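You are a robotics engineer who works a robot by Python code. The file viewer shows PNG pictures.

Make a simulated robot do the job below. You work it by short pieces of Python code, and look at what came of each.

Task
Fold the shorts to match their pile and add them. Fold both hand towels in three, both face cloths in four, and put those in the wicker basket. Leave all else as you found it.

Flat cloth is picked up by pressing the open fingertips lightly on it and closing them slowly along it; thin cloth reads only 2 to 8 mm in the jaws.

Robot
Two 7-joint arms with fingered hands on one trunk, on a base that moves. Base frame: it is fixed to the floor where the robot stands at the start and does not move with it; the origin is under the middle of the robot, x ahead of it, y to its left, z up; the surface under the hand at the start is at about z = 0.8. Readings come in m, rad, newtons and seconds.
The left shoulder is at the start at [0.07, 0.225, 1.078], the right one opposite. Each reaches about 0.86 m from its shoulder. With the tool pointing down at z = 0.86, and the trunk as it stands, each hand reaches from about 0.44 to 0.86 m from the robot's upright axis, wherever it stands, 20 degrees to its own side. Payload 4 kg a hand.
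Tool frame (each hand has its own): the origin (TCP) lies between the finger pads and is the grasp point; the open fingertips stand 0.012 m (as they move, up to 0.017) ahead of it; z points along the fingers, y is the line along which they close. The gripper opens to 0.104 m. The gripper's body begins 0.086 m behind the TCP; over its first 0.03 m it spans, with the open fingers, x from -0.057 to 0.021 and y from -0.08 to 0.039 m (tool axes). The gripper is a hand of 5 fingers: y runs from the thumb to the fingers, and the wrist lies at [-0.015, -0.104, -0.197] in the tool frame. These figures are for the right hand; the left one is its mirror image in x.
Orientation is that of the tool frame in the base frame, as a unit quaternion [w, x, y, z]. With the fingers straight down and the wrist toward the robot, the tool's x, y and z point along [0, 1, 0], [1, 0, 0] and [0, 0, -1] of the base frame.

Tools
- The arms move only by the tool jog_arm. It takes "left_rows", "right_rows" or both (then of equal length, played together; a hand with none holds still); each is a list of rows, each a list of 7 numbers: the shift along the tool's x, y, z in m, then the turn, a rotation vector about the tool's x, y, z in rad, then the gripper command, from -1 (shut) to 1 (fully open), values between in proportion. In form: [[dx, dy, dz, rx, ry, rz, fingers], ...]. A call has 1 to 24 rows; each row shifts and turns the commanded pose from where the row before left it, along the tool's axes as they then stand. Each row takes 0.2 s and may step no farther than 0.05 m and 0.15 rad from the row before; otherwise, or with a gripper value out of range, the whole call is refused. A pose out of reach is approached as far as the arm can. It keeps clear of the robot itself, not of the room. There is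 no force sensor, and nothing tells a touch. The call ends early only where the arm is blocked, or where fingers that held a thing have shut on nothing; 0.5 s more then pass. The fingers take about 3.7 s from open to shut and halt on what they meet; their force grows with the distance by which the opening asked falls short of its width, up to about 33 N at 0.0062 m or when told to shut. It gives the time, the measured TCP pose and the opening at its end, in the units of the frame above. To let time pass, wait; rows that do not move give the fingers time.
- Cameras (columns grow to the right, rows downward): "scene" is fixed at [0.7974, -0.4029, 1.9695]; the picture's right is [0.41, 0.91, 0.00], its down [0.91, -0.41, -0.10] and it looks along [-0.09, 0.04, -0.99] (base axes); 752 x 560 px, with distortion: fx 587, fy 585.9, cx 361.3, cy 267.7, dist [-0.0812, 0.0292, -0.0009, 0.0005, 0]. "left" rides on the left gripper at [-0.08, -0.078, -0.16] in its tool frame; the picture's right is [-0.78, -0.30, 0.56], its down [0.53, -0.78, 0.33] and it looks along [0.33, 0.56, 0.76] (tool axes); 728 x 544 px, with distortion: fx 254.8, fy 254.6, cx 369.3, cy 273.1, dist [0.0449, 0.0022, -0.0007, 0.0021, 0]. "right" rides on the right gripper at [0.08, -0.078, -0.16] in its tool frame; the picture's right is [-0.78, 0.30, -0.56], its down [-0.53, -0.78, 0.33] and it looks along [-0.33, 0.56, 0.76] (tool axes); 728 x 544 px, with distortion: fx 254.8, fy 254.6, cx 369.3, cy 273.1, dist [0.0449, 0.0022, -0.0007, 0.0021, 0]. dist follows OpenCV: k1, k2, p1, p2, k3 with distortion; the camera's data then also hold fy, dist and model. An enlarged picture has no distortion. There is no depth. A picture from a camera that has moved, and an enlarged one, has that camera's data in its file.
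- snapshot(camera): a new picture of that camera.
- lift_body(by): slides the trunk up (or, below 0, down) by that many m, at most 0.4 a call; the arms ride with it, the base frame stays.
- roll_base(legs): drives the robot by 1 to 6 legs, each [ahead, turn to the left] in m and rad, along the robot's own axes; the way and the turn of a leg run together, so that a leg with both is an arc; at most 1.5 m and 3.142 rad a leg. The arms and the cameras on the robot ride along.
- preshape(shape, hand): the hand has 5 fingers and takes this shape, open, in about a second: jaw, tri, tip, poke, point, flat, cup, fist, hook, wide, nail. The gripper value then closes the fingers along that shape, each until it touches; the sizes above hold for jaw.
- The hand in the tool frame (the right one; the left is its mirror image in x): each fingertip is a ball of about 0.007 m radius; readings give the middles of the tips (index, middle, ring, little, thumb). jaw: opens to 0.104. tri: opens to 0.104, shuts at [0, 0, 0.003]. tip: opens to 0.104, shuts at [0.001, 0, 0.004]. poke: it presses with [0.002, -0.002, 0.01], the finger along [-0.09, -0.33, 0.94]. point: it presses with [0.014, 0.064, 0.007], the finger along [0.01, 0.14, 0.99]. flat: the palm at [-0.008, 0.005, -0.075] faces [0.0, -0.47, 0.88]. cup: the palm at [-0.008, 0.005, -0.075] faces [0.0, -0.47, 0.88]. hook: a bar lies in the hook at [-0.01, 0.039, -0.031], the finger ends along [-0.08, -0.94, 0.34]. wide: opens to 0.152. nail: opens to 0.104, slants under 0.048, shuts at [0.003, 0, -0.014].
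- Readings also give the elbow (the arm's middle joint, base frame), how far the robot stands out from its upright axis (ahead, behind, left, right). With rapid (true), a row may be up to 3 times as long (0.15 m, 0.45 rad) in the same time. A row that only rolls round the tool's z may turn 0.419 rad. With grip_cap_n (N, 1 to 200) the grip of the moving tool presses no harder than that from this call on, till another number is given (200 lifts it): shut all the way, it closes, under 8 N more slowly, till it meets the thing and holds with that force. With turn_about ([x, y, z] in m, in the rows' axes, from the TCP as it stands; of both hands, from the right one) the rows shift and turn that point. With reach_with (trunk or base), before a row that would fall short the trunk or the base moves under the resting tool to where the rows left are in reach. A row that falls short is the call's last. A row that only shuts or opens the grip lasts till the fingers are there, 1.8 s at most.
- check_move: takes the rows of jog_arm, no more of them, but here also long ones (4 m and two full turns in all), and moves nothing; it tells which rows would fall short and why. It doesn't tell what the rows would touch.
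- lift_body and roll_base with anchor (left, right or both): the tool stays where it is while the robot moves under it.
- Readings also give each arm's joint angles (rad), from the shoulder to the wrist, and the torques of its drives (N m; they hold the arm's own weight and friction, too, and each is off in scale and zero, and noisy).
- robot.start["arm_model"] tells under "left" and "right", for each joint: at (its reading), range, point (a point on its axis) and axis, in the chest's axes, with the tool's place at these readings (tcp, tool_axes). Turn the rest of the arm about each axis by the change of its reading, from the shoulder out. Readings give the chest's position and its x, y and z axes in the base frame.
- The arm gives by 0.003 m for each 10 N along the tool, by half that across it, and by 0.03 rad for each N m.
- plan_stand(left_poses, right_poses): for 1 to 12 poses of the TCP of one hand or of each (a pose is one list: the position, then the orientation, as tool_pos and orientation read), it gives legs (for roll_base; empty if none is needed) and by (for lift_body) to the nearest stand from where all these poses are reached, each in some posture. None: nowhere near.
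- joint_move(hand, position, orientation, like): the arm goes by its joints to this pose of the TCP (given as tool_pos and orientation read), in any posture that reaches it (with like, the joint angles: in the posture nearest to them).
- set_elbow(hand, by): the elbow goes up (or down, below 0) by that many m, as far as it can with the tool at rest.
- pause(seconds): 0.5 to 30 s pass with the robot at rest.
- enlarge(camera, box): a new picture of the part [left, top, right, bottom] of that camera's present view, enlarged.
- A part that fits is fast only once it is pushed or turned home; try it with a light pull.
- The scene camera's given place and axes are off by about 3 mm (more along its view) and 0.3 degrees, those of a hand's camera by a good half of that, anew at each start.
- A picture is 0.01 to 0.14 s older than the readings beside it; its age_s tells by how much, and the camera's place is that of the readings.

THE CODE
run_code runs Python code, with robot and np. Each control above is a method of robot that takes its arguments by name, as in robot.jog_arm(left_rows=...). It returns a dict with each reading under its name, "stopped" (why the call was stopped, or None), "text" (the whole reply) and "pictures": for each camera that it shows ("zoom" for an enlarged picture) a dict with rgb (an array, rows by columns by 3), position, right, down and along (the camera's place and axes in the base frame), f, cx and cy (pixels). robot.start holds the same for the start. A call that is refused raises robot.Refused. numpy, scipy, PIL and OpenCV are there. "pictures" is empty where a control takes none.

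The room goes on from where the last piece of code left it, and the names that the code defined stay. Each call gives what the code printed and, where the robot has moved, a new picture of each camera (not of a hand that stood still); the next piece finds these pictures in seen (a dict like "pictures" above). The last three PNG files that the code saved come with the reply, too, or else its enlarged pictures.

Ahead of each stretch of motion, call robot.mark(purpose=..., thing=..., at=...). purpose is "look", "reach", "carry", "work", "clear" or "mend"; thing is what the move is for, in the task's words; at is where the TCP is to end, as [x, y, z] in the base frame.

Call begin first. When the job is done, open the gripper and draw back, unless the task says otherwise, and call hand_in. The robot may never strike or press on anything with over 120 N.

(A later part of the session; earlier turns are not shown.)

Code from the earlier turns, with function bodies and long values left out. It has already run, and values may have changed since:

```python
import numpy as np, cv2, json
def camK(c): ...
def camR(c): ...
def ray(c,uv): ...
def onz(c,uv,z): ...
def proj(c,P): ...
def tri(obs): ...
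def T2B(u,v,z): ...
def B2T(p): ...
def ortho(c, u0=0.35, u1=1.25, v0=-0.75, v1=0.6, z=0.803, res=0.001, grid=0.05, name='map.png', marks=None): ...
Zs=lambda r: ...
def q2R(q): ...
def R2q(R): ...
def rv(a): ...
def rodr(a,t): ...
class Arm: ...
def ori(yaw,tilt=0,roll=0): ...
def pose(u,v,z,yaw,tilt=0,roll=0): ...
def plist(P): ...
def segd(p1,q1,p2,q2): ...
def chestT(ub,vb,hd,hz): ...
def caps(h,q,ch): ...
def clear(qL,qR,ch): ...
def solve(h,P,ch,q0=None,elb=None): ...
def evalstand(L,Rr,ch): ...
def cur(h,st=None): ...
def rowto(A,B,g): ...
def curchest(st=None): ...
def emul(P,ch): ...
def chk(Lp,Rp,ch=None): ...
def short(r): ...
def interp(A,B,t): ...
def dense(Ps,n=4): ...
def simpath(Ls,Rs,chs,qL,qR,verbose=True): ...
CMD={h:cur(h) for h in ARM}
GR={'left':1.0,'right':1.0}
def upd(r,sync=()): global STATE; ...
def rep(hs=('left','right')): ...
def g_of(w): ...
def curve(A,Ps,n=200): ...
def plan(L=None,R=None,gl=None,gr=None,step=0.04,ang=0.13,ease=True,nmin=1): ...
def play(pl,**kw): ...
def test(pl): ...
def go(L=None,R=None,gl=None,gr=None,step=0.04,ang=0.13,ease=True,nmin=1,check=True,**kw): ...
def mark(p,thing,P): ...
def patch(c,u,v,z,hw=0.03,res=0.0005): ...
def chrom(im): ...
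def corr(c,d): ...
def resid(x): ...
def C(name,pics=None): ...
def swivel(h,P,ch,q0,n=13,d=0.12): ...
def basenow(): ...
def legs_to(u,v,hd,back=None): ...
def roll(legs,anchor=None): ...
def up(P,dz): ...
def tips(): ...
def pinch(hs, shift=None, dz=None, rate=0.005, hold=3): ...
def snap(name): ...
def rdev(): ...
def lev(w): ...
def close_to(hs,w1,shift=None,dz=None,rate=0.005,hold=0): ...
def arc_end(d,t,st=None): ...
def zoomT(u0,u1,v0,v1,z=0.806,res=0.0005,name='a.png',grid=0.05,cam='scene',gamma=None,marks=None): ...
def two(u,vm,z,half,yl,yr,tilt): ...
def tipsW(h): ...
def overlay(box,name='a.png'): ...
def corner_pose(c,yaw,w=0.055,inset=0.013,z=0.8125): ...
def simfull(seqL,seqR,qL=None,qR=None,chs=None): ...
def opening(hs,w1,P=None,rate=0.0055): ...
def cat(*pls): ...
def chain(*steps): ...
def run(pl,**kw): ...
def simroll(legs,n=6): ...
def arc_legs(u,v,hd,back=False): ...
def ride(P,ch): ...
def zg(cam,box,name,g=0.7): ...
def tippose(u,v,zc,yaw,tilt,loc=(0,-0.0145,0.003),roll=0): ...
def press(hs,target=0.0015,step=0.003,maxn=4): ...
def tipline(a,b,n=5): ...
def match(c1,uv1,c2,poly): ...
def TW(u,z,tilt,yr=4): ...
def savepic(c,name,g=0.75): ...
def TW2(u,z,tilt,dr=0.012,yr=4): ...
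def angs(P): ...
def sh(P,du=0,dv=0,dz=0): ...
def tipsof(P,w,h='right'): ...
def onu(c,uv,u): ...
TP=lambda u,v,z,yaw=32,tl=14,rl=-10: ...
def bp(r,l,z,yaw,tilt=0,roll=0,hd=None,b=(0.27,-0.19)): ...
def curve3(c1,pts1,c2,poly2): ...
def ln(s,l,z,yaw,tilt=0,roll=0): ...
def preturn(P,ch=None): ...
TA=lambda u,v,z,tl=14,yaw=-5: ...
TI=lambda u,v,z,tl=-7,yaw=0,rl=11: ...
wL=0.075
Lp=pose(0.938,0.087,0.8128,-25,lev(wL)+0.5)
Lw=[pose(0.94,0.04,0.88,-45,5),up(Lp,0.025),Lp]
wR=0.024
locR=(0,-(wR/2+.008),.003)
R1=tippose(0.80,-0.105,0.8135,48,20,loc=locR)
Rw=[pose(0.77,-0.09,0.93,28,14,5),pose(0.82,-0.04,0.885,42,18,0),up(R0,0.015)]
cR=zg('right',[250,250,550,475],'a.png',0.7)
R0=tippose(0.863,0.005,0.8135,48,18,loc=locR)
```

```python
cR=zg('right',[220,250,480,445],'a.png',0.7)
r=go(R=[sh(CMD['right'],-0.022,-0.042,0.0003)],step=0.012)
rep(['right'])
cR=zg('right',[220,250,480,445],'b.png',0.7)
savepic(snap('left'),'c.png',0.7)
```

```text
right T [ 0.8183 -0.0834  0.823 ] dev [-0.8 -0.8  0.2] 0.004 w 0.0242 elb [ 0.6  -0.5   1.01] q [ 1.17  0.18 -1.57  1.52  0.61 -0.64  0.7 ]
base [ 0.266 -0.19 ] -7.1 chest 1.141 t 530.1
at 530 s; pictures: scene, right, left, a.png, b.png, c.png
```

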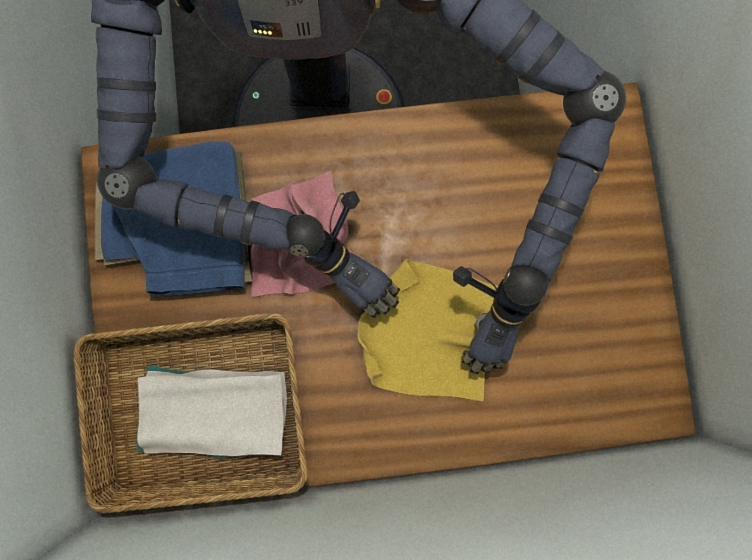

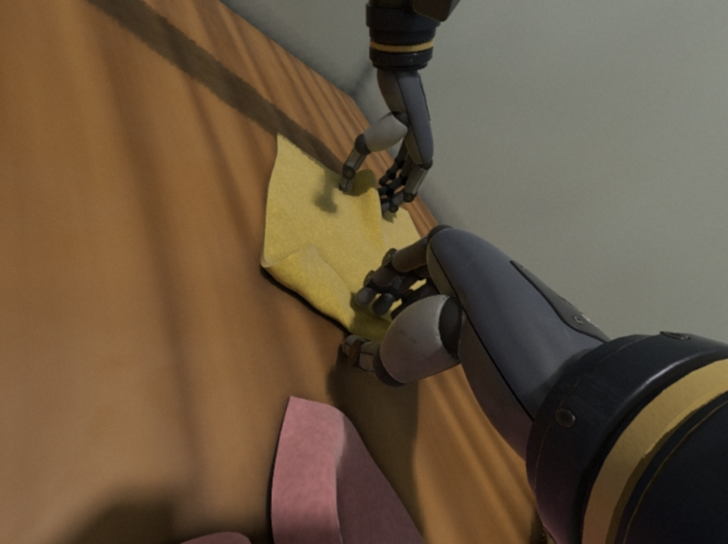

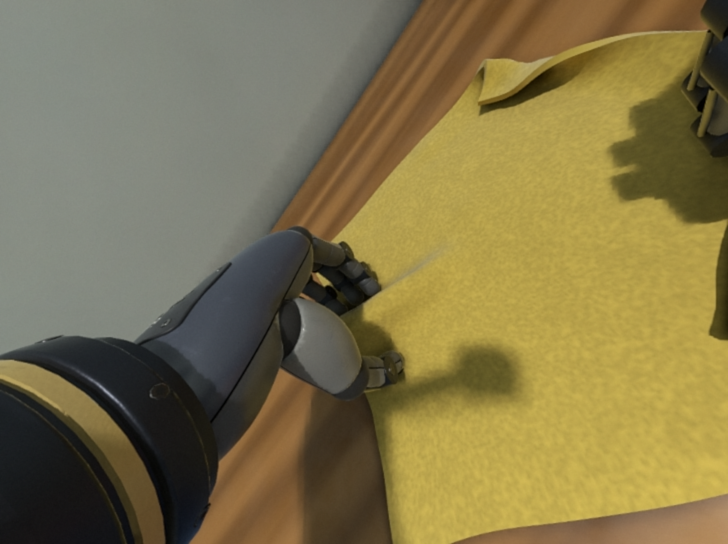

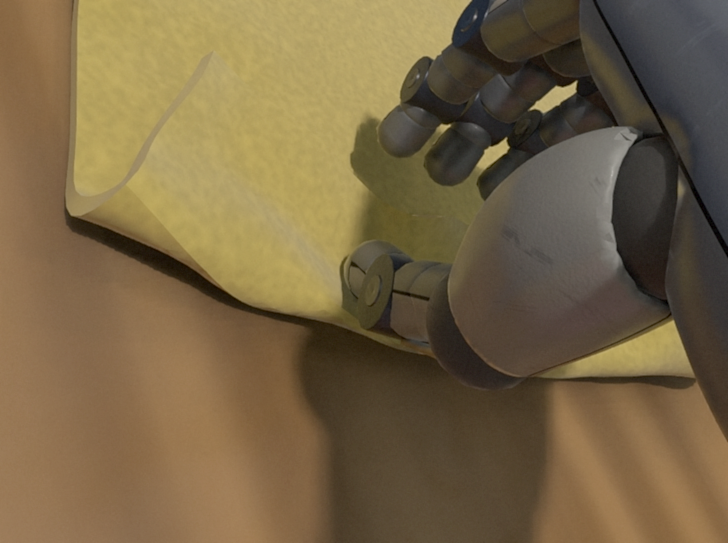

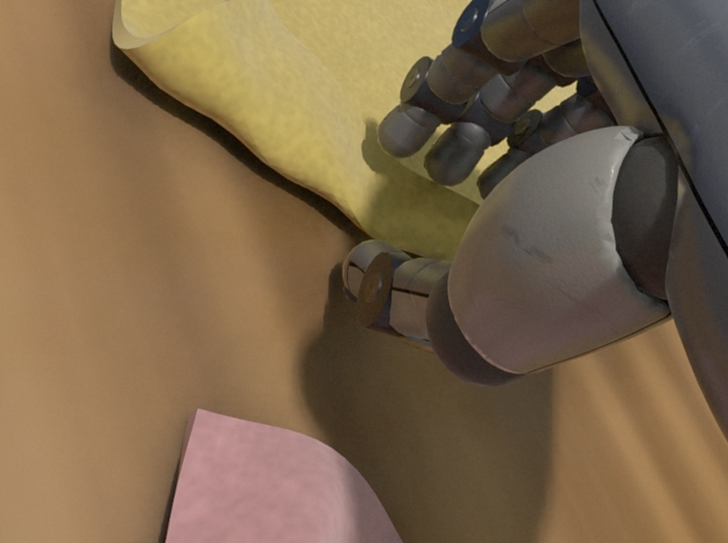

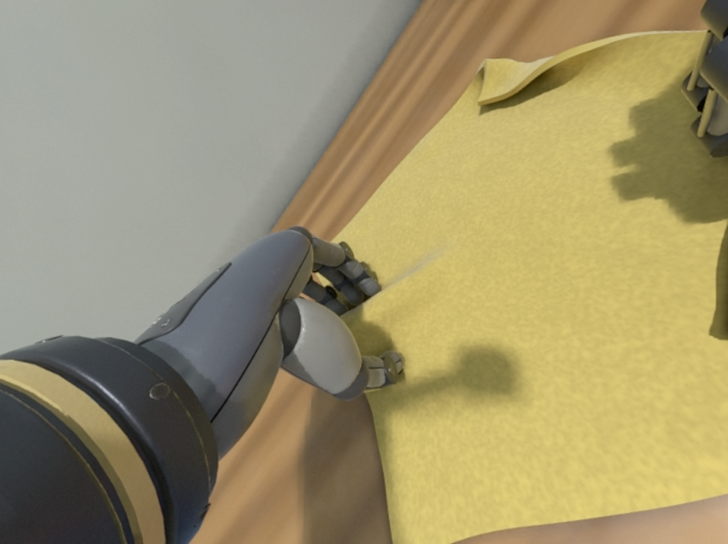

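```python
rep();tips();print(GR,r['text'][:1500])
cS=zoomT(0.7,1.15,-0.25,0.25,res=0.0006,name='c.png',gamma=0.9)
cL=zg('left',[280,220,500,420],'a.png',0.7)
```

```text
left T [0.9387 0.0856 0.8145] dev [ 0.7 -1.4  1.7] 0.005 w 0.0465 elb [0.57 0.27 1.08] q [ 1.26  1.03 -1.52  1.4   1.39 -0.65  0.1 ]
right T [ 0.8183 -0.0834  0.823 ] dev [-0.8 -0.8  0.2] 0.004 w 0.0242 elb [ 0.6  -0.5   1.01] q [ 1.17  0.18 -1.57  1.52  0.61 -0.64  0.7 ]
base [ 0.266 -0.19 ] -7.1 chest 1.141 t 530.1
left [[-0.0068, 0.0288, 0.0044], [0.0106, 0.0296, 0.0037], [0.0276, 0.0245, 0.0017], [-0.001, -0.0319, 0.0032]] [9.24, 2.92, 6.83, 0.36, -0.01, 0.45, -0.14]
right [[0.0057, 0.0181, 0.0039], [-0.0117, 0.0192, 0.004], [-0.028, 0.0203, 0.0008], [-0.0002, -0.0203, 0.0022]] [11.87, -1.39, 6.14, 3.54, -0.41, 0.95, -0.1]
{'left': 0.4423076923076923, 'right': -0.5384615384615384} time: 530.1
left_tool_pos: [0.9185, -0.2119, 0.8145]
left_orientation: [0.015, 0.918, 0.395, 0.005]
left_grip_width: 0.0465
left_shape: jaw
left_fingertips: [[-0.0068, 0.0288, 0.0044], [0.0106, 0.0296, 0.0037], [0.0276, 0.0245, 0.0017], [0.0434, 0.026, -0.012], [-0.001, -0.0319, 0.0032]]
left_joint angles: [1.26, 1.033, -1.524, 1.4, 1.389, -0.651, 0.098]
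left_joint torques: [9.24, 2.92, 6.83, 0.36, -0.01, 0.45, -0.14]
left_elbow: [0.629, 0.081, 1.085]
right_tool_pos: [0.7513, -0.3348, 0.823]
right_orientation: [0.079, 0.496, 0.854, 0.137]
right_grip_width: 0.0242
right_shape: jaw
right_fingertips: [[0.0057, 0.0181, 0.0039], [-0.0117, 0.0192, 0.004], [-0.028, 0.0203, 0.0008], [-0.0439, 0.0224, -0.0125], [-0.0002, -0.0203, 0.0022]]
right_joint angles: [1.166, 0.176, -1.566, 1.517, 0.611, -0.639, 0.705]
right_joint torques: [11.87, -1.39, 6.14, 3.54, -0.41, 0.95, -0.1]
right_elbow: [0.417, -0.661, 1.012]
right joints allow a turn about the tool's z of: [1.396, -0.349]
trunk travel left (down, up): [-0.636, 0.304]
robot x, y, heading: [0.1934, -0.2632, -0.442]
stands out: [0.7, 0.27, 0.56, 0.32]
chest position: [0.1926, -0.2644, 1.1415]
chest axes: [[0.9047, -0.426, 0.0003], [0.426, 0.9047, 0.0001], [-0.0004, 0.0001, 1.0]]
at 530 s; pictures: c.png, a.png
```

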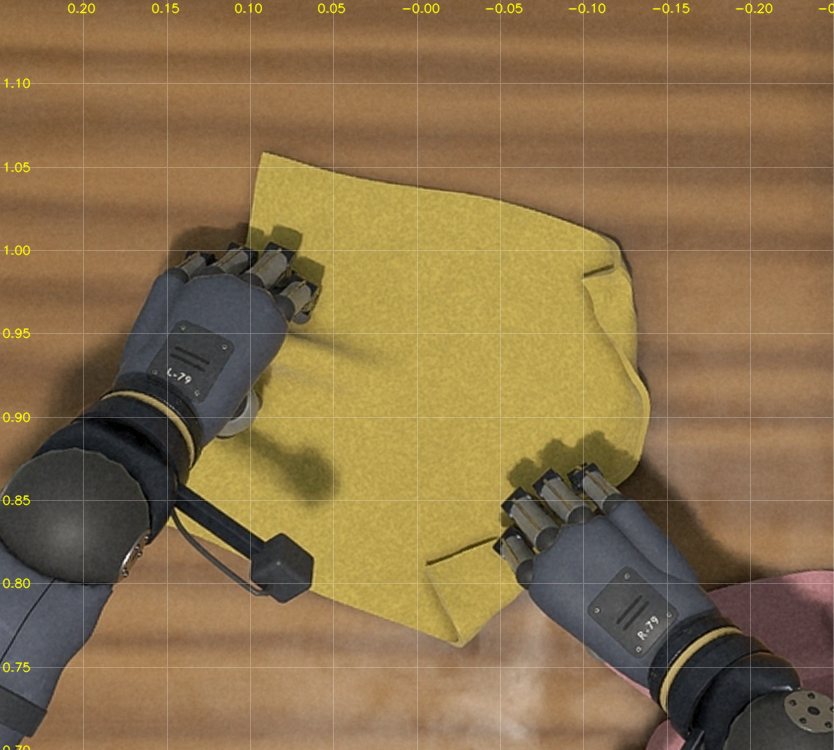

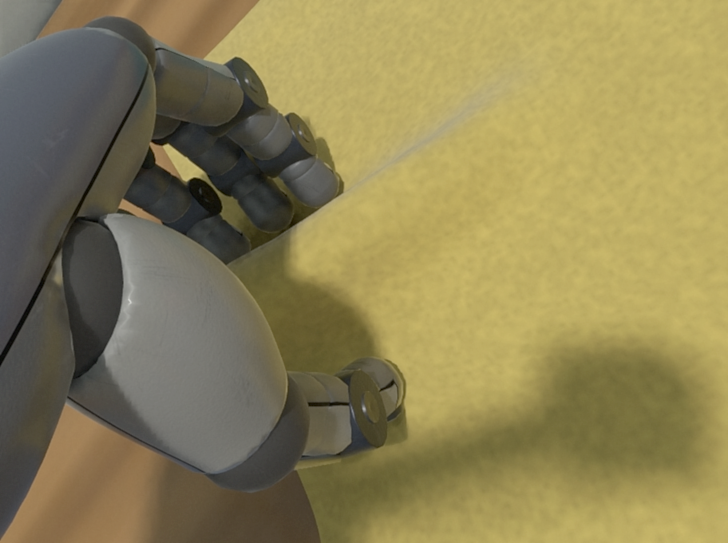

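```python
R2=tippose(0.803,-0.018,0.8135,40,18,loc=locR)
Rw=[up(sh(CMD['right'],0,0.01),0.035),up(R2,0.03)]
print(short(chk(None,Rw)));simfull([CMD['left']]*2,Rw)
mark('reach','yellow face cloth',R2)
pl=plan(R=Rw,step=0.02);pl['left']=[(CMD['left'],g_of(wL))]*len(pl['right'])
r=run(pl)
rep()
cS=zoomT(0.7,1.15,-0.25,0.25,res=0.0006,name='c.png',gamma=0.9)
```

```text
every row is in reach
right fingertips at the last pose, as 
0 err 0.0 arm/wall/body [0.1  0.15 0.26] eL [0.57 0.27 1.09] eR [ 0.6  -0.5   1.01] [ 1.3  1.  -1.5  1.4  1.4 -0.6  0.1] [ 1.2  0.2 -1.6  1.5  0.6 -0.6  0.7]
1 err 0.0 arm/wall/body [0.08 0.15 0.26] eL [0.57 0.27 1.09] eR [ 0.61 -0.49  1.03] [ 1.3  1.  -1.5  1.4  1.4 -0.6  0.1] [ 1.2  0.2 -1.5  1.5  0.7 -0.7  0.7]
2 err 0.0 arm/wall/body [0.02 0.17 0.23] eL [0.57 0.27 1.09] eR [ 0.61 -0.42  1.01] [ 1.3  1.  -1.5  1.4  1.4 -0.6  0.1] [ 1.2 -0.1 -1.5  1.4  0.5 -0.9  0.9]
left T [0.9386 0.0855 0.8145] dev [ 0.6 -1.5  1.7] 0.005 w 0.0446 elb [0.57 0.27 1.08] q [ 1.26  1.03 -1.52  1.4   1.39 -0.65  0.1 ]
right T [ 0.8164 -0.0077  0.8528] dev [-0.4 -1.3  0.3] 0.005 w 0.0239 elb [ 0.61 -0.42  1.01] q [ 1.16 -0.06 -1.51  1.4   0.46 -0.86  0.9 ]
base [ 0.266 -0.19 ] -7.1 chest 1.141 t 532.0
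at 532 s; pictures: scene, right, c.png
```

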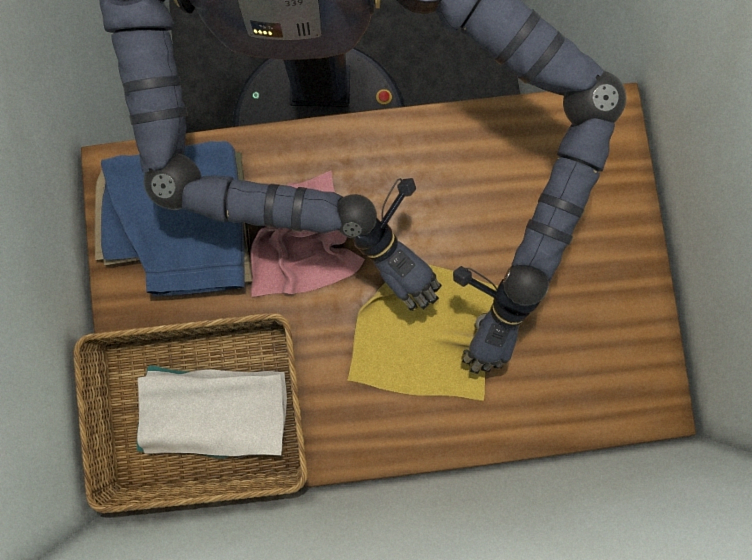

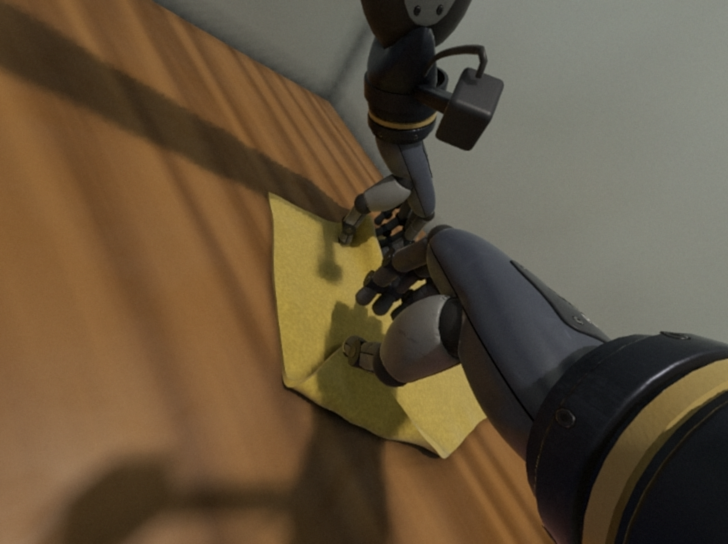

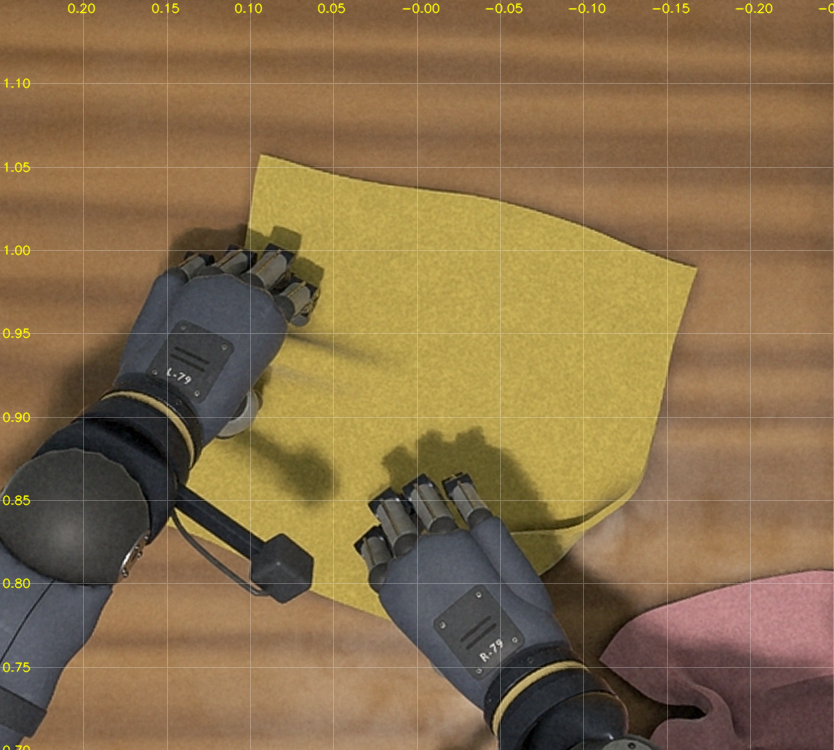

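```python
R2=tippose(0.806,-0.020,0.8142,40,18,loc=locR)
R3=sh(R2,-0.056,-0.060,-0.0003)
mark('work','yellow face cloth',R3)
r=go(R=[R2],step=0.014)
print(press(['right'],0.0006,step=0.0015),B2T(CMD['right'][0]-R2[0]))
r=go(R=[sh(CMD['right'],-0.056,-0.060,-0.0003)],step=0.012)
rep()
cR=zg('right',[220,250,480,445],'a.png',0.7)
```

```text
{'right': np.float64(0.0007)} [0. 0. 0.]
left T [0.9387 0.0857 0.8145] dev [ 0.7 -1.3  1.7] 0.005 w 0.0435 elb [0.57 0.27 1.08] q [ 1.26  1.03 -1.52  1.4   1.39 -0.65  0.1 ]
right T [ 0.7637 -0.0686  0.8236] dev [-0.1 -0.2  0.7] 0.005 w 0.0248 elb [ 0.59 -0.49  0.98] q [ 1.06  0.15 -1.54  1.72  0.32 -0.93  0.98]
base [ 0.266 -0.19 ] -7.1 chest 1.141 t 536.0
at 536 s; pictures: scene, right, a.png
```

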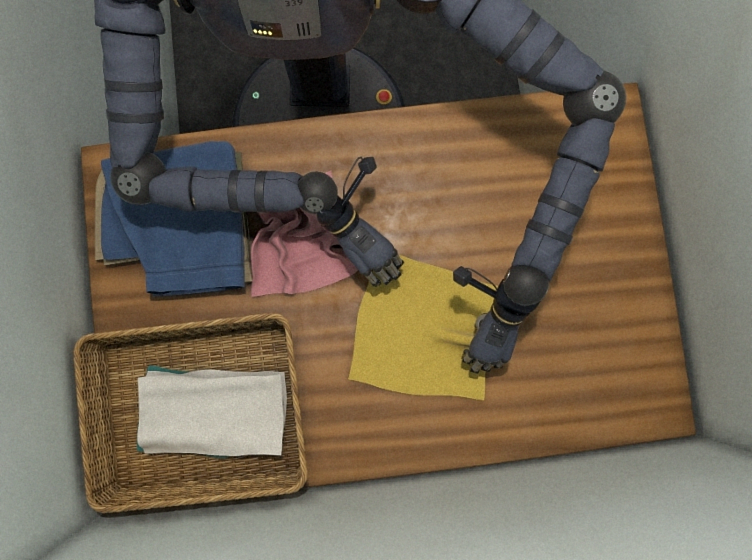

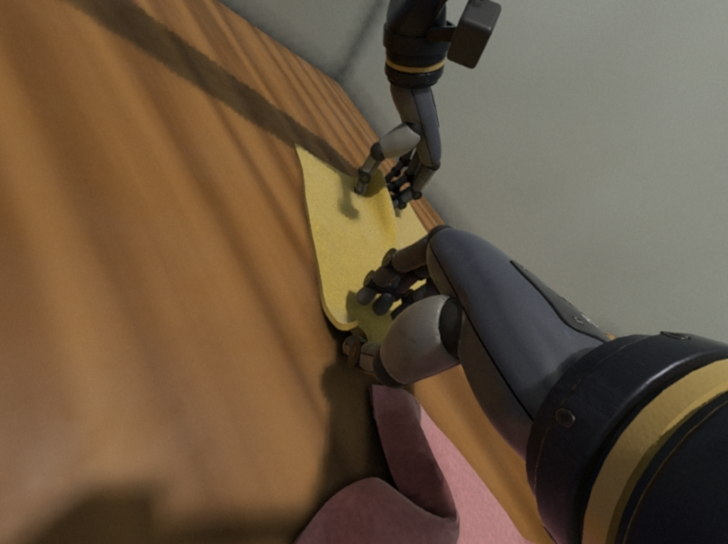

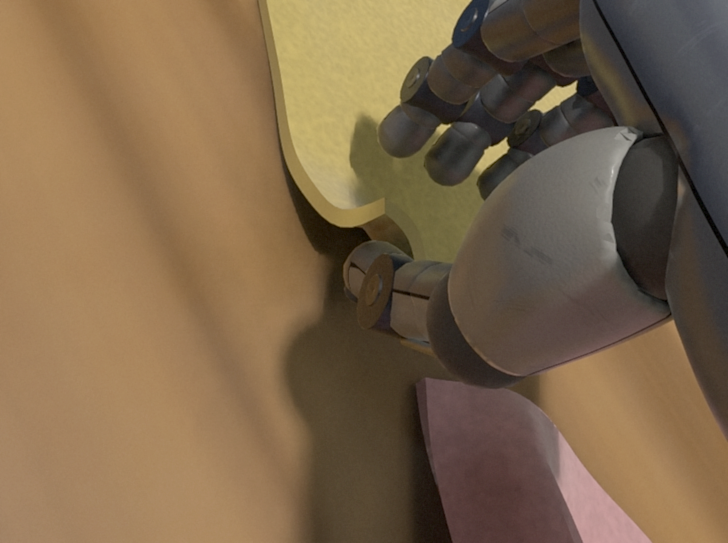

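```python
Rw=[sh(CMD['right'],-0.012,-0.006,0.025),pose(0.80,-0.12,0.90,20,10),pose(0.875,-0.125,0.87,2,3)]
Lw=[CMD['left'],up(CMD['left'],0.004),up(CMD['left'],0.03)]
print(short(chk(Lw,Rw)));simfull(Lw,Rw)
mark('reach','yellow face cloth',Rw[-1])
r=go(L=Lw,R=Rw,gl=[g_of(0.068),g_of(0.08),g_of(0.08)],gr=[g_of(0.035),g_of(0.065),g_of(0.08)],step=[0.012,0.025,0.025],ang=0.1)
rep()
cS=zoomT(0.68,1.13,-0.25,0.25,res=0.0006,name='c.png',gamma=0.9)
```

```text
every row is in reach
left fingertips at the last pose, as n
0 err 0.0 arm/wall/body [0.1  0.15 0.21] eL [0.57 0.28 1.08] eR [ 0.59 -0.49  0.98] [ 1.3  1.  -1.5  1.4  1.4 -0.6  0.1] [ 1.1  0.2 -1.5  1.7  0.3 -0.9  1. ]
1 err 0.0 arm/wall/body [0.1  0.15 0.2 ] eL [0.57 0.28 1.08] eR [ 0.59 -0.5   0.99] [ 1.3  1.  -1.5  1.4  1.4 -0.6  0.1] [ 1.1  0.2 -1.5  1.8  0.3 -1.   1. ]
2 err 0.0 arm/wall/body [0.1  0.15 0.21] eL [0.57 0.28 1.09] eR [ 0.61 -0.48  1.03] [ 1.3  1.  -1.5  1.4  1.4 -0.7  0.1] [ 1.2  0.1 -1.4  1.7  0.5 -1.3  1.1]
3 err 0.0 arm/wall/body [0.06 0.17 0.24] eL [0.57 0.28 1.1 ] eR [ 0.62 -0.42  1.03] [ 1.3  1.1 -1.5  1.4  1.4 -0.7  0.1] [ 1.2 -0.1 -1.4  1.3  0.5 -1.4  1.1]
left T [0.9389 0.0861 0.8427] dev [ 0.9 -0.9 -0.1] 0.005 w 0.08 elb [0.57 0.28 1.09] q [ 1.31  1.06 -1.5   1.44  1.4  -0.72  0.1 ]
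right T [ 0.8752 -0.1255  0.8701] dev [ 0.2 -0.5  0.1] 0.006 w 0.0798 elb [ 0.63 -0.42  1.05] q [ 1.28 -0.06 -1.42  1.28  0.6  -1.36  1.19]
base [ 0.266 -0.19 ] -7.1 chest 1.14 t 538.9
at 539 s; pictures: scene, right, left, c.png
```

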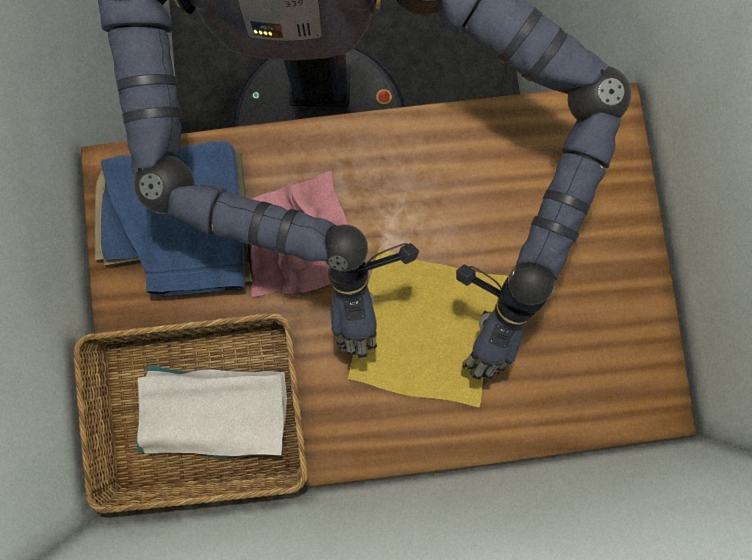

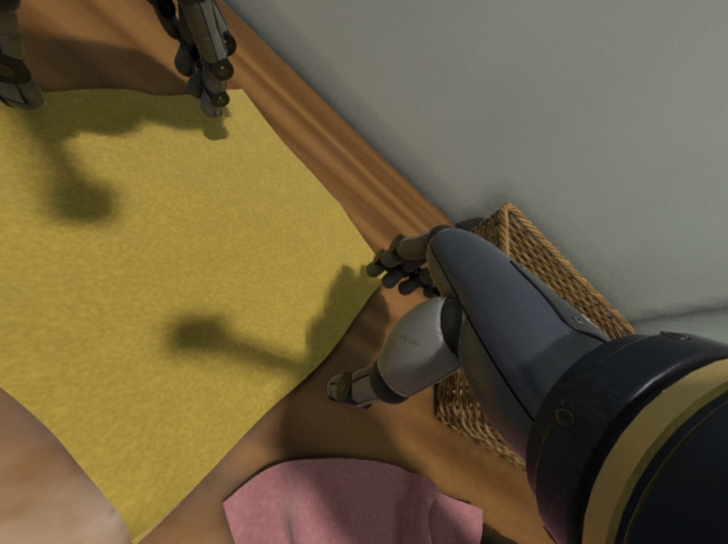

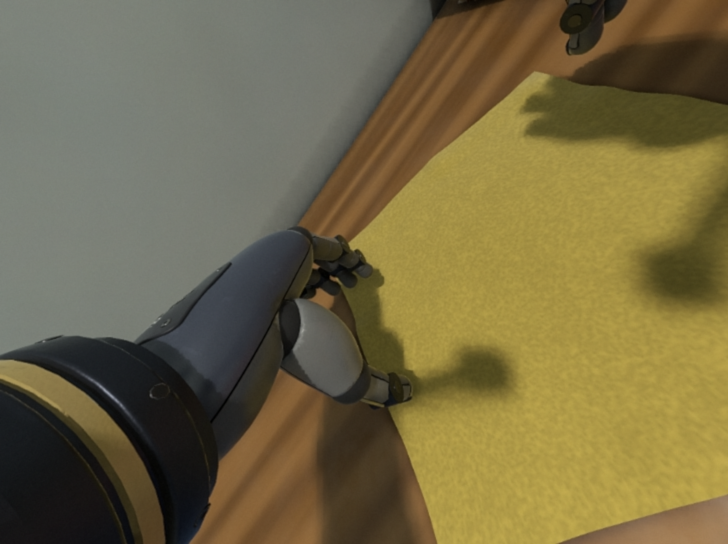

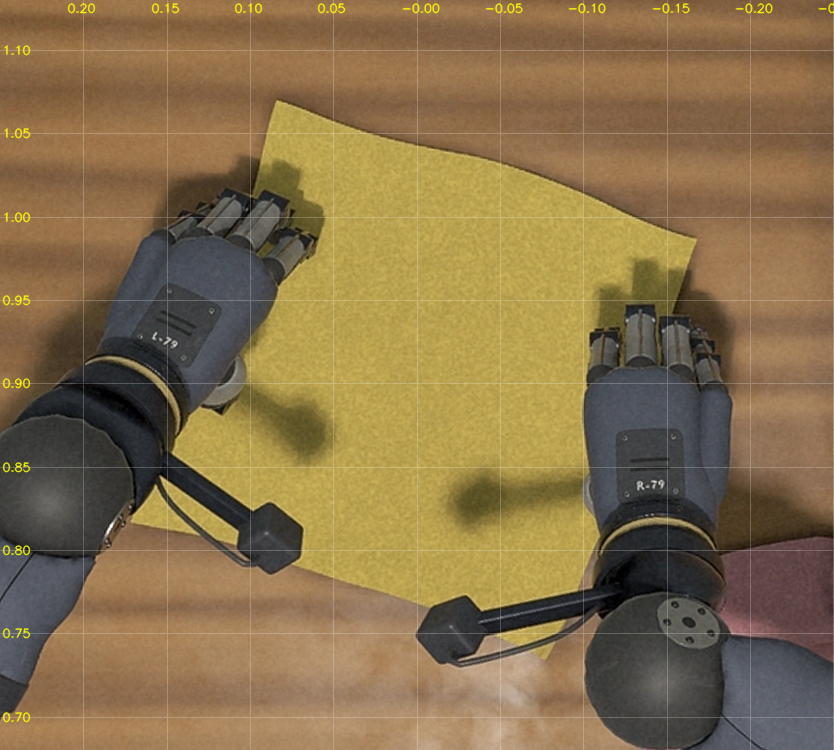

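```python
cL=snap('left');cR=snap('right')
def T(c,pts,z=0.804): return [B2T(onz(c,p,z))[:2].round(3).tolist() for p in pts]
print('L edge',T(cL,[(341,285),(392,420),(415,475),(437,542),(534,71),(562,543),(727,494)]))
print('R edge',T(cR,[(383,283),(340,340),(270,410),(200,480),(137,543),(243,90),(50,92),(100,88),(0,388)]))
def pair(cu,cv,z,hd,tilt,half=0.097,toe=8):
    a=np.radians(hd);n=np.array([-np.sin(a),np.cos(a)])
    return pose(cu+half*n[0],cv+half*n[1],z,hd-toe,tilt),pose(cu-half*n[0],cv-half*n[1],z,hd+toe,tilt)
wP=0.08
S=[pair(0.902,0.002,0.8128,-18.5,lev(wP)+0.5),pair(0.905,0.005,0.885,-14,10),pair(0.955,0.03,0.94,5,25),pair(0.935,0.03,0.895,7,34),pair(0.885,0.024,0.858,7,39),pair(0.845,0.02,0.833,7,42)]
Ls=[s[0] for s in S];Rs=[s[1] for s in S]
print(short(chk(Ls,Rs)));simfull(Ls,Rs)
print(tipsof(Ls[0],wP,'left'),tipsof(Rs[0],wP))
```

```text
L edge [[1.029, 0.094], [0.898, 0.142], [0.865, 0.152], [0.836, 0.165], [0.988, -0.172], [0.801, 0.109], [0.779, 0.044]]
R edge [[0.969, -0.164], [0.88, -0.14], [0.806, -0.11], [0.761, -0.091], [0.734, -0.079], [1.071, 0.083], [0.927, 0.132], [0.956, 0.126], [0.773, 0.015]]
every row is in reach
left fingertips at the last pose, as n
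0 err 0.0 arm/wall/body [0.06 0.18 0.25] eL [0.57 0.28 1.09] eR [ 0.62 -0.42  1.05] [ 1.3  1.1 -1.5  1.4  1.4 -0.7  0.1] [ 1.3 -0.1 -1.4  1.3  0.6 -1.4  1.2]
1 err 0.0 arm/wall/body [0.01 0.18 0.21] eL [0.57 0.28 1.08] eR [ 0.61 -0.36  1.03] [ 1.2  1.1 -1.5  1.4  1.4 -0.6  0. ] [ 1.2 -0.3 -1.5  1.   0.5 -1.4  1.4]
2 err 0.0 arm/wall/body [0.01 0.15 0.22] eL [0.53 0.31 1.11] eR [ 0.62 -0.38  1.05] [ 1.3  1.2 -1.5  1.6  1.3 -0.6  0.3] [ 1.3 -0.2 -1.5  1.2  0.5 -1.4  1.4]
3 err 0.0 arm/wall/body [0.02 0.14 0.23] eL [0.51 0.32 1.11] eR [ 0.63 -0.39  1.08] [ 1.2  1.3 -1.4  1.8  0.6 -0.7  1.1] [ 1.4 -0.2 -1.5  1.   0.4 -1.   1.2]
4 err 0.0 arm/wall/body [0.03 0.13 0.24] eL [0.49 0.33 1.09] eR [ 0.62 -0.41  1.03] [ 1.   1.3 -1.3  1.9 -0.  -0.7  1.6] [ 1.2 -0.1 -1.6  1.2  0.  -0.9  1.4]
5 err 0.0 arm/wall/body [0.03 0.12 0.23] eL [0.47 0.33 1.08] eR [ 0.6  -0.43  0.99] [ 0.8  1.4 -1.3  2.  -0.5 -0.8  1.9] [ 1.1 -0.  -1.6  1.4 -0.2 -1.   1.6]
6 err 0.0 arm/wall/body [0.03 0.12 0.21] eL [0.45 0.34 1.08] eR [ 0.59 -0.44  0.97] [ 0.6  1.4 -1.4  2.1 -0.7 -0.9  2.1] [ 1.   0.  -1.7  1.5 -0.4 -1.1  1.7]
{'thumb': [0.89, 0.115, 0.808], 'index': [0.972, 0.068, 0.81], 'mid': [0.98, 0.083, 0.81], 'ring': [0.988, 0.098, 0.814], 'cam': [0.823, 0.059, 0.97], 'wrist': [0.841, 0.156, 1.007]} {'thumb': [0.824, -0.081, 0.808], 'index': [0.919, -0.093, 0.81], 'mid': [0.916, -0.109, 0.81], 'ring': [0.913, -0.126, 0.814], 'cam': [0.804, 0.004, 0.97], 'wrist': [0.76, -0.085, 1.007]}
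at 539 s; pictures: scene
```

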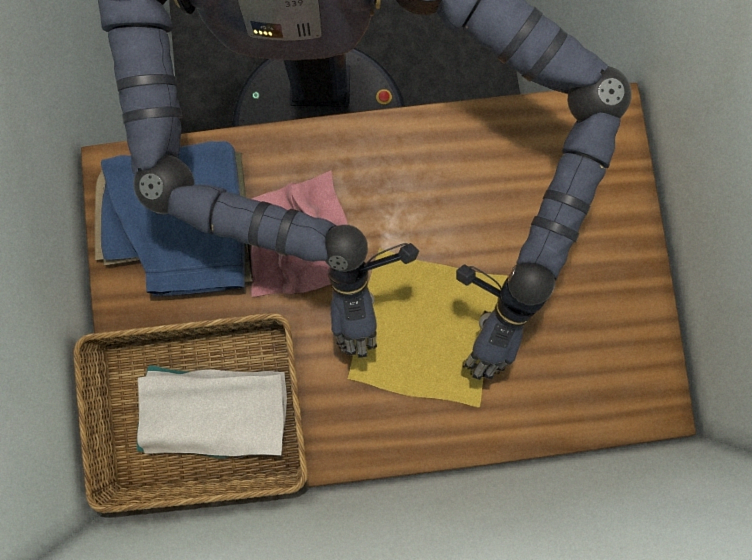

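```python
H=0.103
S=[pair(0.902,-0.0015,0.8128,-18,lev(wP)+0.5,H),pair(0.905,0.002,0.885,-14,10,H),pair(0.955,0.025,0.94,-2,25,H),pair(0.935,0.03,0.895,0,34,H),pair(0.89,0.03,0.858,0,39,H),pair(0.85,0.03,0.833,0,42,H)]
Ls=[s[0] for s in S];Rs=[s[1] for s in S]
print(short(chk(Ls,Rs)));simfull(Ls,Rs)
mark('reach','yellow face cloth',Rs[0])
r=go(L=[up(Ls[0],0.018),Ls[0]],R=[up(Rs[0],0.018),Rs[0]],step=[0.02,0.01])
print(press(['left','right'],0.0016))
mark('work','yellow face cloth',Rs[0])
r=close_to(['left','right'],0.0,hold=3)
rep();tips()
zg('left',[280,220,520,400],'a.png',0.7);zg('right',[230,220,470,400],'b.png',0.7);
```

```text
every row is in reach
left fingertips at the last pose, as n
0 err 0.0 arm/wall/body [0.06 0.18 0.25] eL [0.57 0.28 1.09] eR [ 0.62 -0.42  1.05] [ 1.3  1.1 -1.5  1.4  1.4 -0.7  0.1] [ 1.3 -0.1 -1.4  1.3  0.6 -1.4  1.2]
1 err 0.0 arm/wall/body [0.02 0.18 0.22] eL [0.57 0.28 1.08] eR [ 0.61 -0.37  1.02] [ 1.2  1.1 -1.5  1.4  1.4 -0.6  0. ] [ 1.2 -0.2 -1.5  1.1  0.5 -1.4  1.4]
2 err 0.0 arm/wall/body [0.02 0.15 0.22] eL [0.53 0.31 1.11] eR [ 0.62 -0.39  1.05] [ 1.3  1.2 -1.5  1.6  1.3 -0.6  0.3] [ 1.3 -0.2 -1.5  1.2  0.5 -1.4  1.4]
3 err 0.0 arm/wall/body [0.03 0.14 0.24] eL [0.51 0.32 1.11] eR [ 0.63 -0.39  1.08] [ 1.3  1.3 -1.4  1.7  0.8 -0.5  0.8] [ 1.4 -0.2 -1.5  1.1  0.3 -1.1  1.3]
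4 err 0.0 arm/wall/body [0.04 0.13 0.24] eL [0.48 0.33 1.08] eR [ 0.62 -0.4   1.04] [ 0.9  1.3 -1.2  1.8  0.  -0.4  1.5] [ 1.3 -0.1 -1.6  1.2  0.  -1.1  1.5]
5 err 0.0 arm/wall/body [0.04 0.12 0.22] eL [0.45 0.34 1.07] eR [ 0.61 -0.41  1.  ] [ 0.6  1.4 -1.1  1.9 -0.6 -0.5  2. ] [ 1.2 -0.1 -1.7  1.3 -0.2 -1.2  1.7]
6 err 0.0 arm/wall/body [0.04 0.12 0.2 ] eL [0.44 0.34 1.08] eR [ 0.6  -0.42  0.98] [ 0.4  1.4 -1.1  1.9 -0.9 -0.7  2.2] [ 1.1 -0.1 -1.8  1.4 -0.3 -1.3  1.7]
{'left': np.float64(0.0018), 'right': np.float64(0.0021)}
left T [0.934  0.0952 0.8132] dev [ 0.2 -1.3  0.4] 0.005 w 0.012 elb [0.56 0.28 1.08] q [ 1.22  1.08 -1.5   1.43  1.4  -0.58  0.06]
right T [ 0.87   -0.0989  0.8153] dev [-0.2  0.5  2.5] 0.008 w 0.0016 elb [ 0.62 -0.37  1.03] q [ 1.22 -0.2  -1.55  1.1   0.5  -1.37  1.46]
base [ 0.266 -0.19 ] -7.1 chest 1.14 t 544.8
left [[-0.0028, 0.017, 0.0034], [0.012, 0.0141, 0.0031], [0.0279, 0.0089, 0.0013], [0.0001, 0.0031, -0.0028]] [9.94, 3.74, 7.35, -0.19, -0.12, 0.29, -0.12]
right [[0.0059, 0.0074, 0.0043], [-0.011, 0.0077, 0.004], [-0.0277, 0.0014, 0.0012], [0.003, -0.009, 0.0014]] [9.94, -2.03, 3.5, 2.29, -0.38, -0.3, -0.15]
at 545 s; pictures: scene, right, left, a.png, b.png
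```

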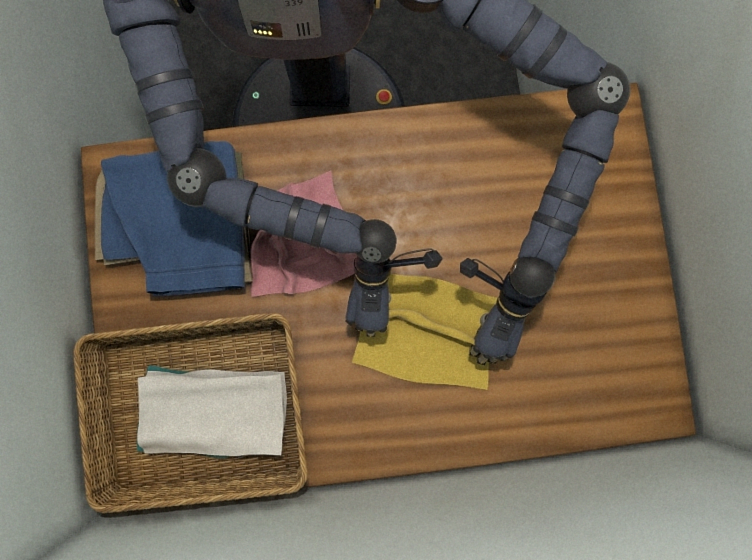

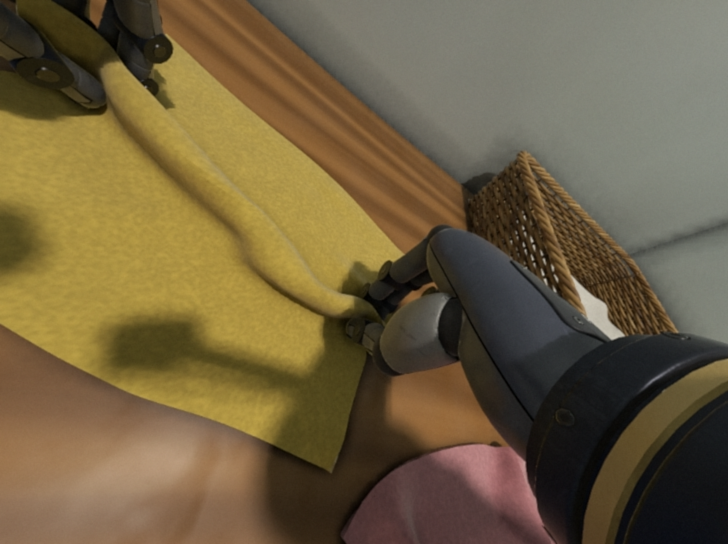

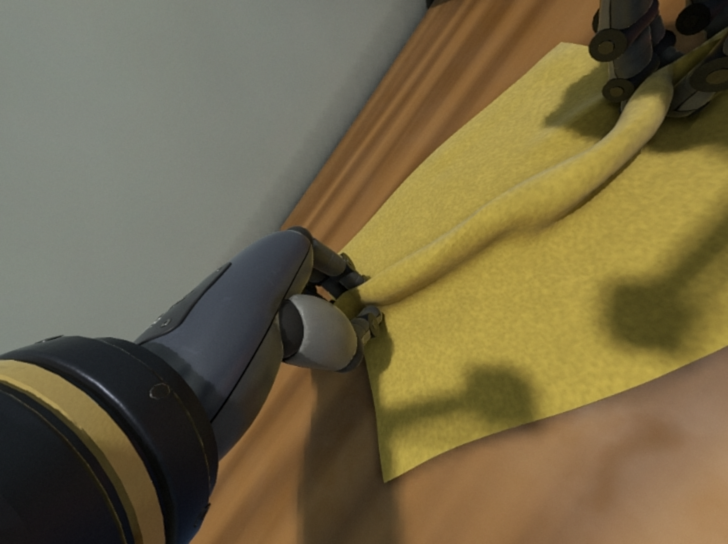

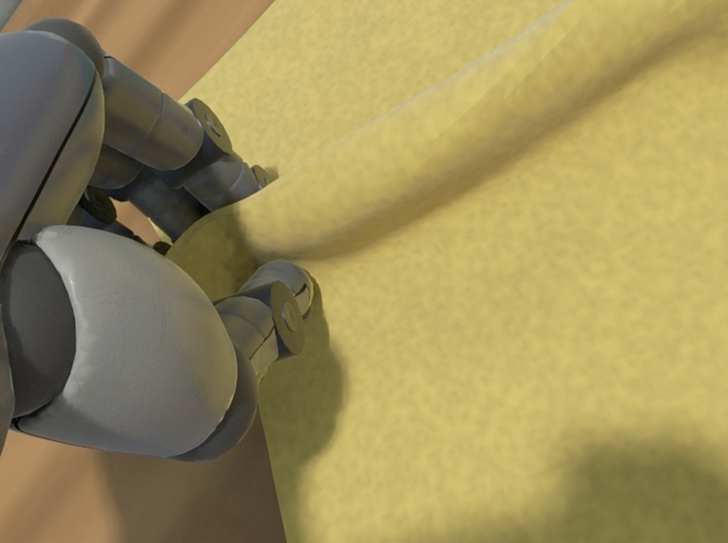

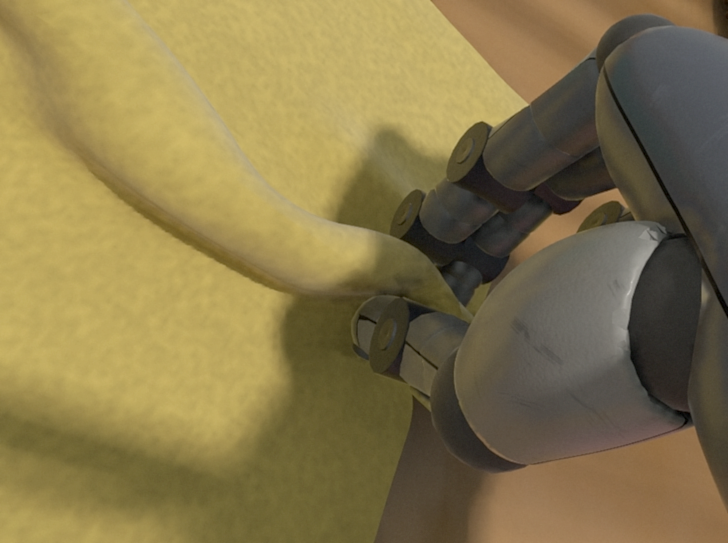

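```python
S=[None,pair(0.905,0.002,0.88,-14,10,H),pair(0.955,0.02,0.935,-3,24,H),pair(0.935,0.025,0.895,-1,33,H),pair(0.89,0.025,0.858,0,38,H),pair(0.85,0.025,0.833,0,42,H)]
Ls=[s[0] for s in S[1:]];Rs=[s[1] for s in S[1:]]
mark('work','yellow face cloth',Rs[-1])
r=go(L=Ls[:2],R=Rs[:2],step=0.025,ang=0.1)
rep();tips()
```

```text
left T [0.9606 0.1225 0.9346] dev [ 0.2 -0.4 -0.4] 0.003 w 0.0117 elb [0.52 0.31 1.1 ] q [ 1.25  1.25 -1.37  1.68  0.81 -0.52  0.76]
right T [ 0.9503 -0.0825  0.9351] dev [0.7 0.3 0.1] 0.004 w 0.0 elb [ 0.63 -0.39  1.08] q [ 1.39 -0.17 -1.54  1.1   0.37 -1.12  1.33]
base [ 0.266 -0.19 ] -7.1 chest 1.141 t 547.4
left [[-0.0022, 0.0168, 0.0037], [0.0116, 0.0138, 0.0025], [0.0279, 0.0089, 0.0013], [-0.0005, 0.0028, -0.003]] [9.58, 2.42, 9.26, 0.33, -0.11, 0.49, -0.06]
right [[0.0064, 0.0075, 0.0062], [-0.0124, 0.0027, 0.0053], [-0.0269, 0.0007, 0.0013], [0.0044, -0.0069, 0.0018]] [12.67, -0.82, 5.19, 2.83, -1.23, 0.24, -0.02]
at 548 s; pictures: scene, right, left
```

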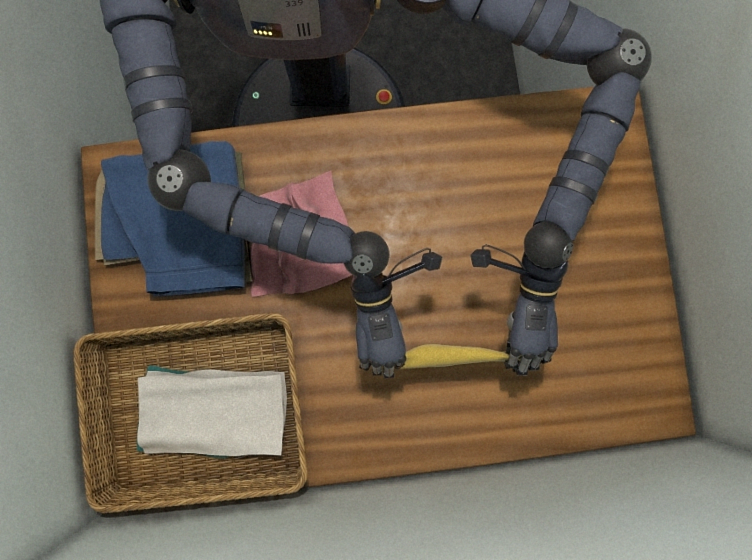

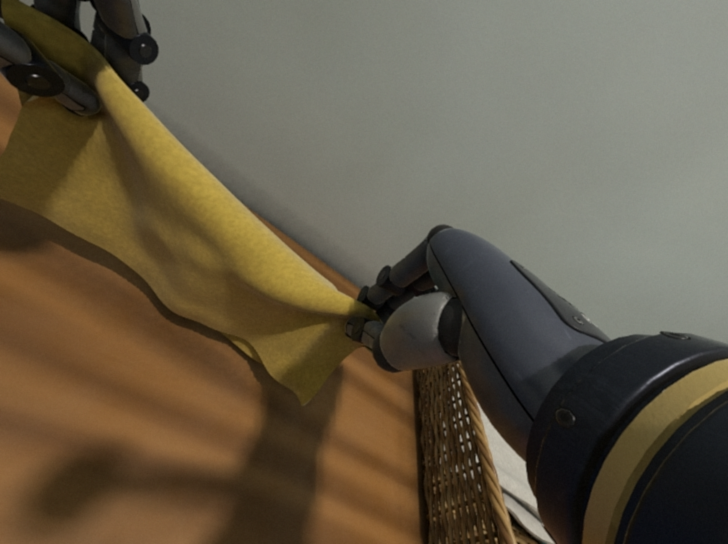

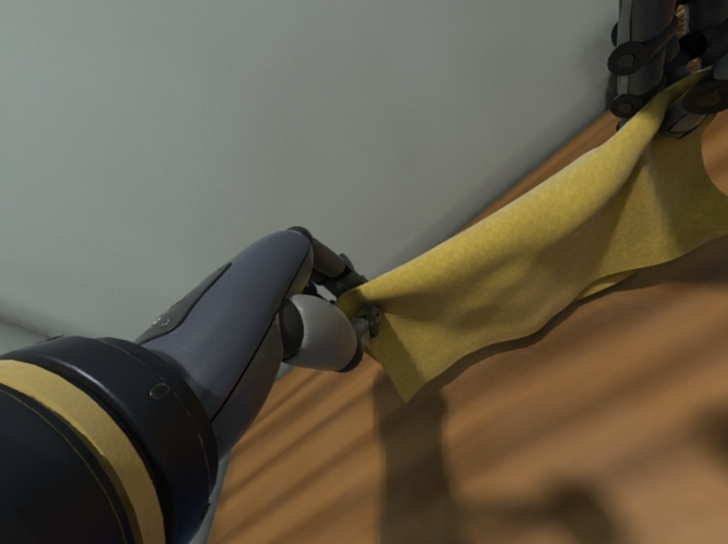

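```python
r=go(L=Ls[2:],R=Rs[2:],step=0.02,ang=0.1)
rep();tips()
cS=zoomT(0.7,1.1,-0.2,0.25,res=0.0006,name='c.png',gamma=0.9)
```

```text
left T [0.8502 0.1272 0.8325] dev [ 0.2 -0.8 -0.5] 0.004 w 0.0117 elb [0.44 0.34 1.07] q [ 0.31  1.38 -0.97  1.95 -0.85 -0.65  2.17]
right T [ 0.8498 -0.0779  0.8336] dev [-0.2  0.1  0.6] 0.005 w 0.0 elb [ 0.58 -0.42  0.95] q [ 0.96 -0.04 -1.62  1.45 -0.44 -1.25  1.6 ]
base [ 0.266 -0.19 ] -7.1 chest 1.141 t 552.3
left [[-0.0019, 0.0181, 0.0042], [0.011, 0.0138, 0.0037], [0.0279, 0.0089, 0.0013], [0.0001, 0.0043, -0.0036]] [5.55, 9.53, 6.93, 2.42, -0.22, -0.39, -0.11]
right [[0.007, 0.009, 0.0059], [-0.0117, 0.0028, 0.0036], [-0.0269, 0.0007, 0.0013], [0.0051, -0.0071, 0.0017]] [9.74, -3.07, 4.66, 4.99, -1.32, 0.1, -0.01]
at 552 s; pictures: scene, right, left, c.png
```

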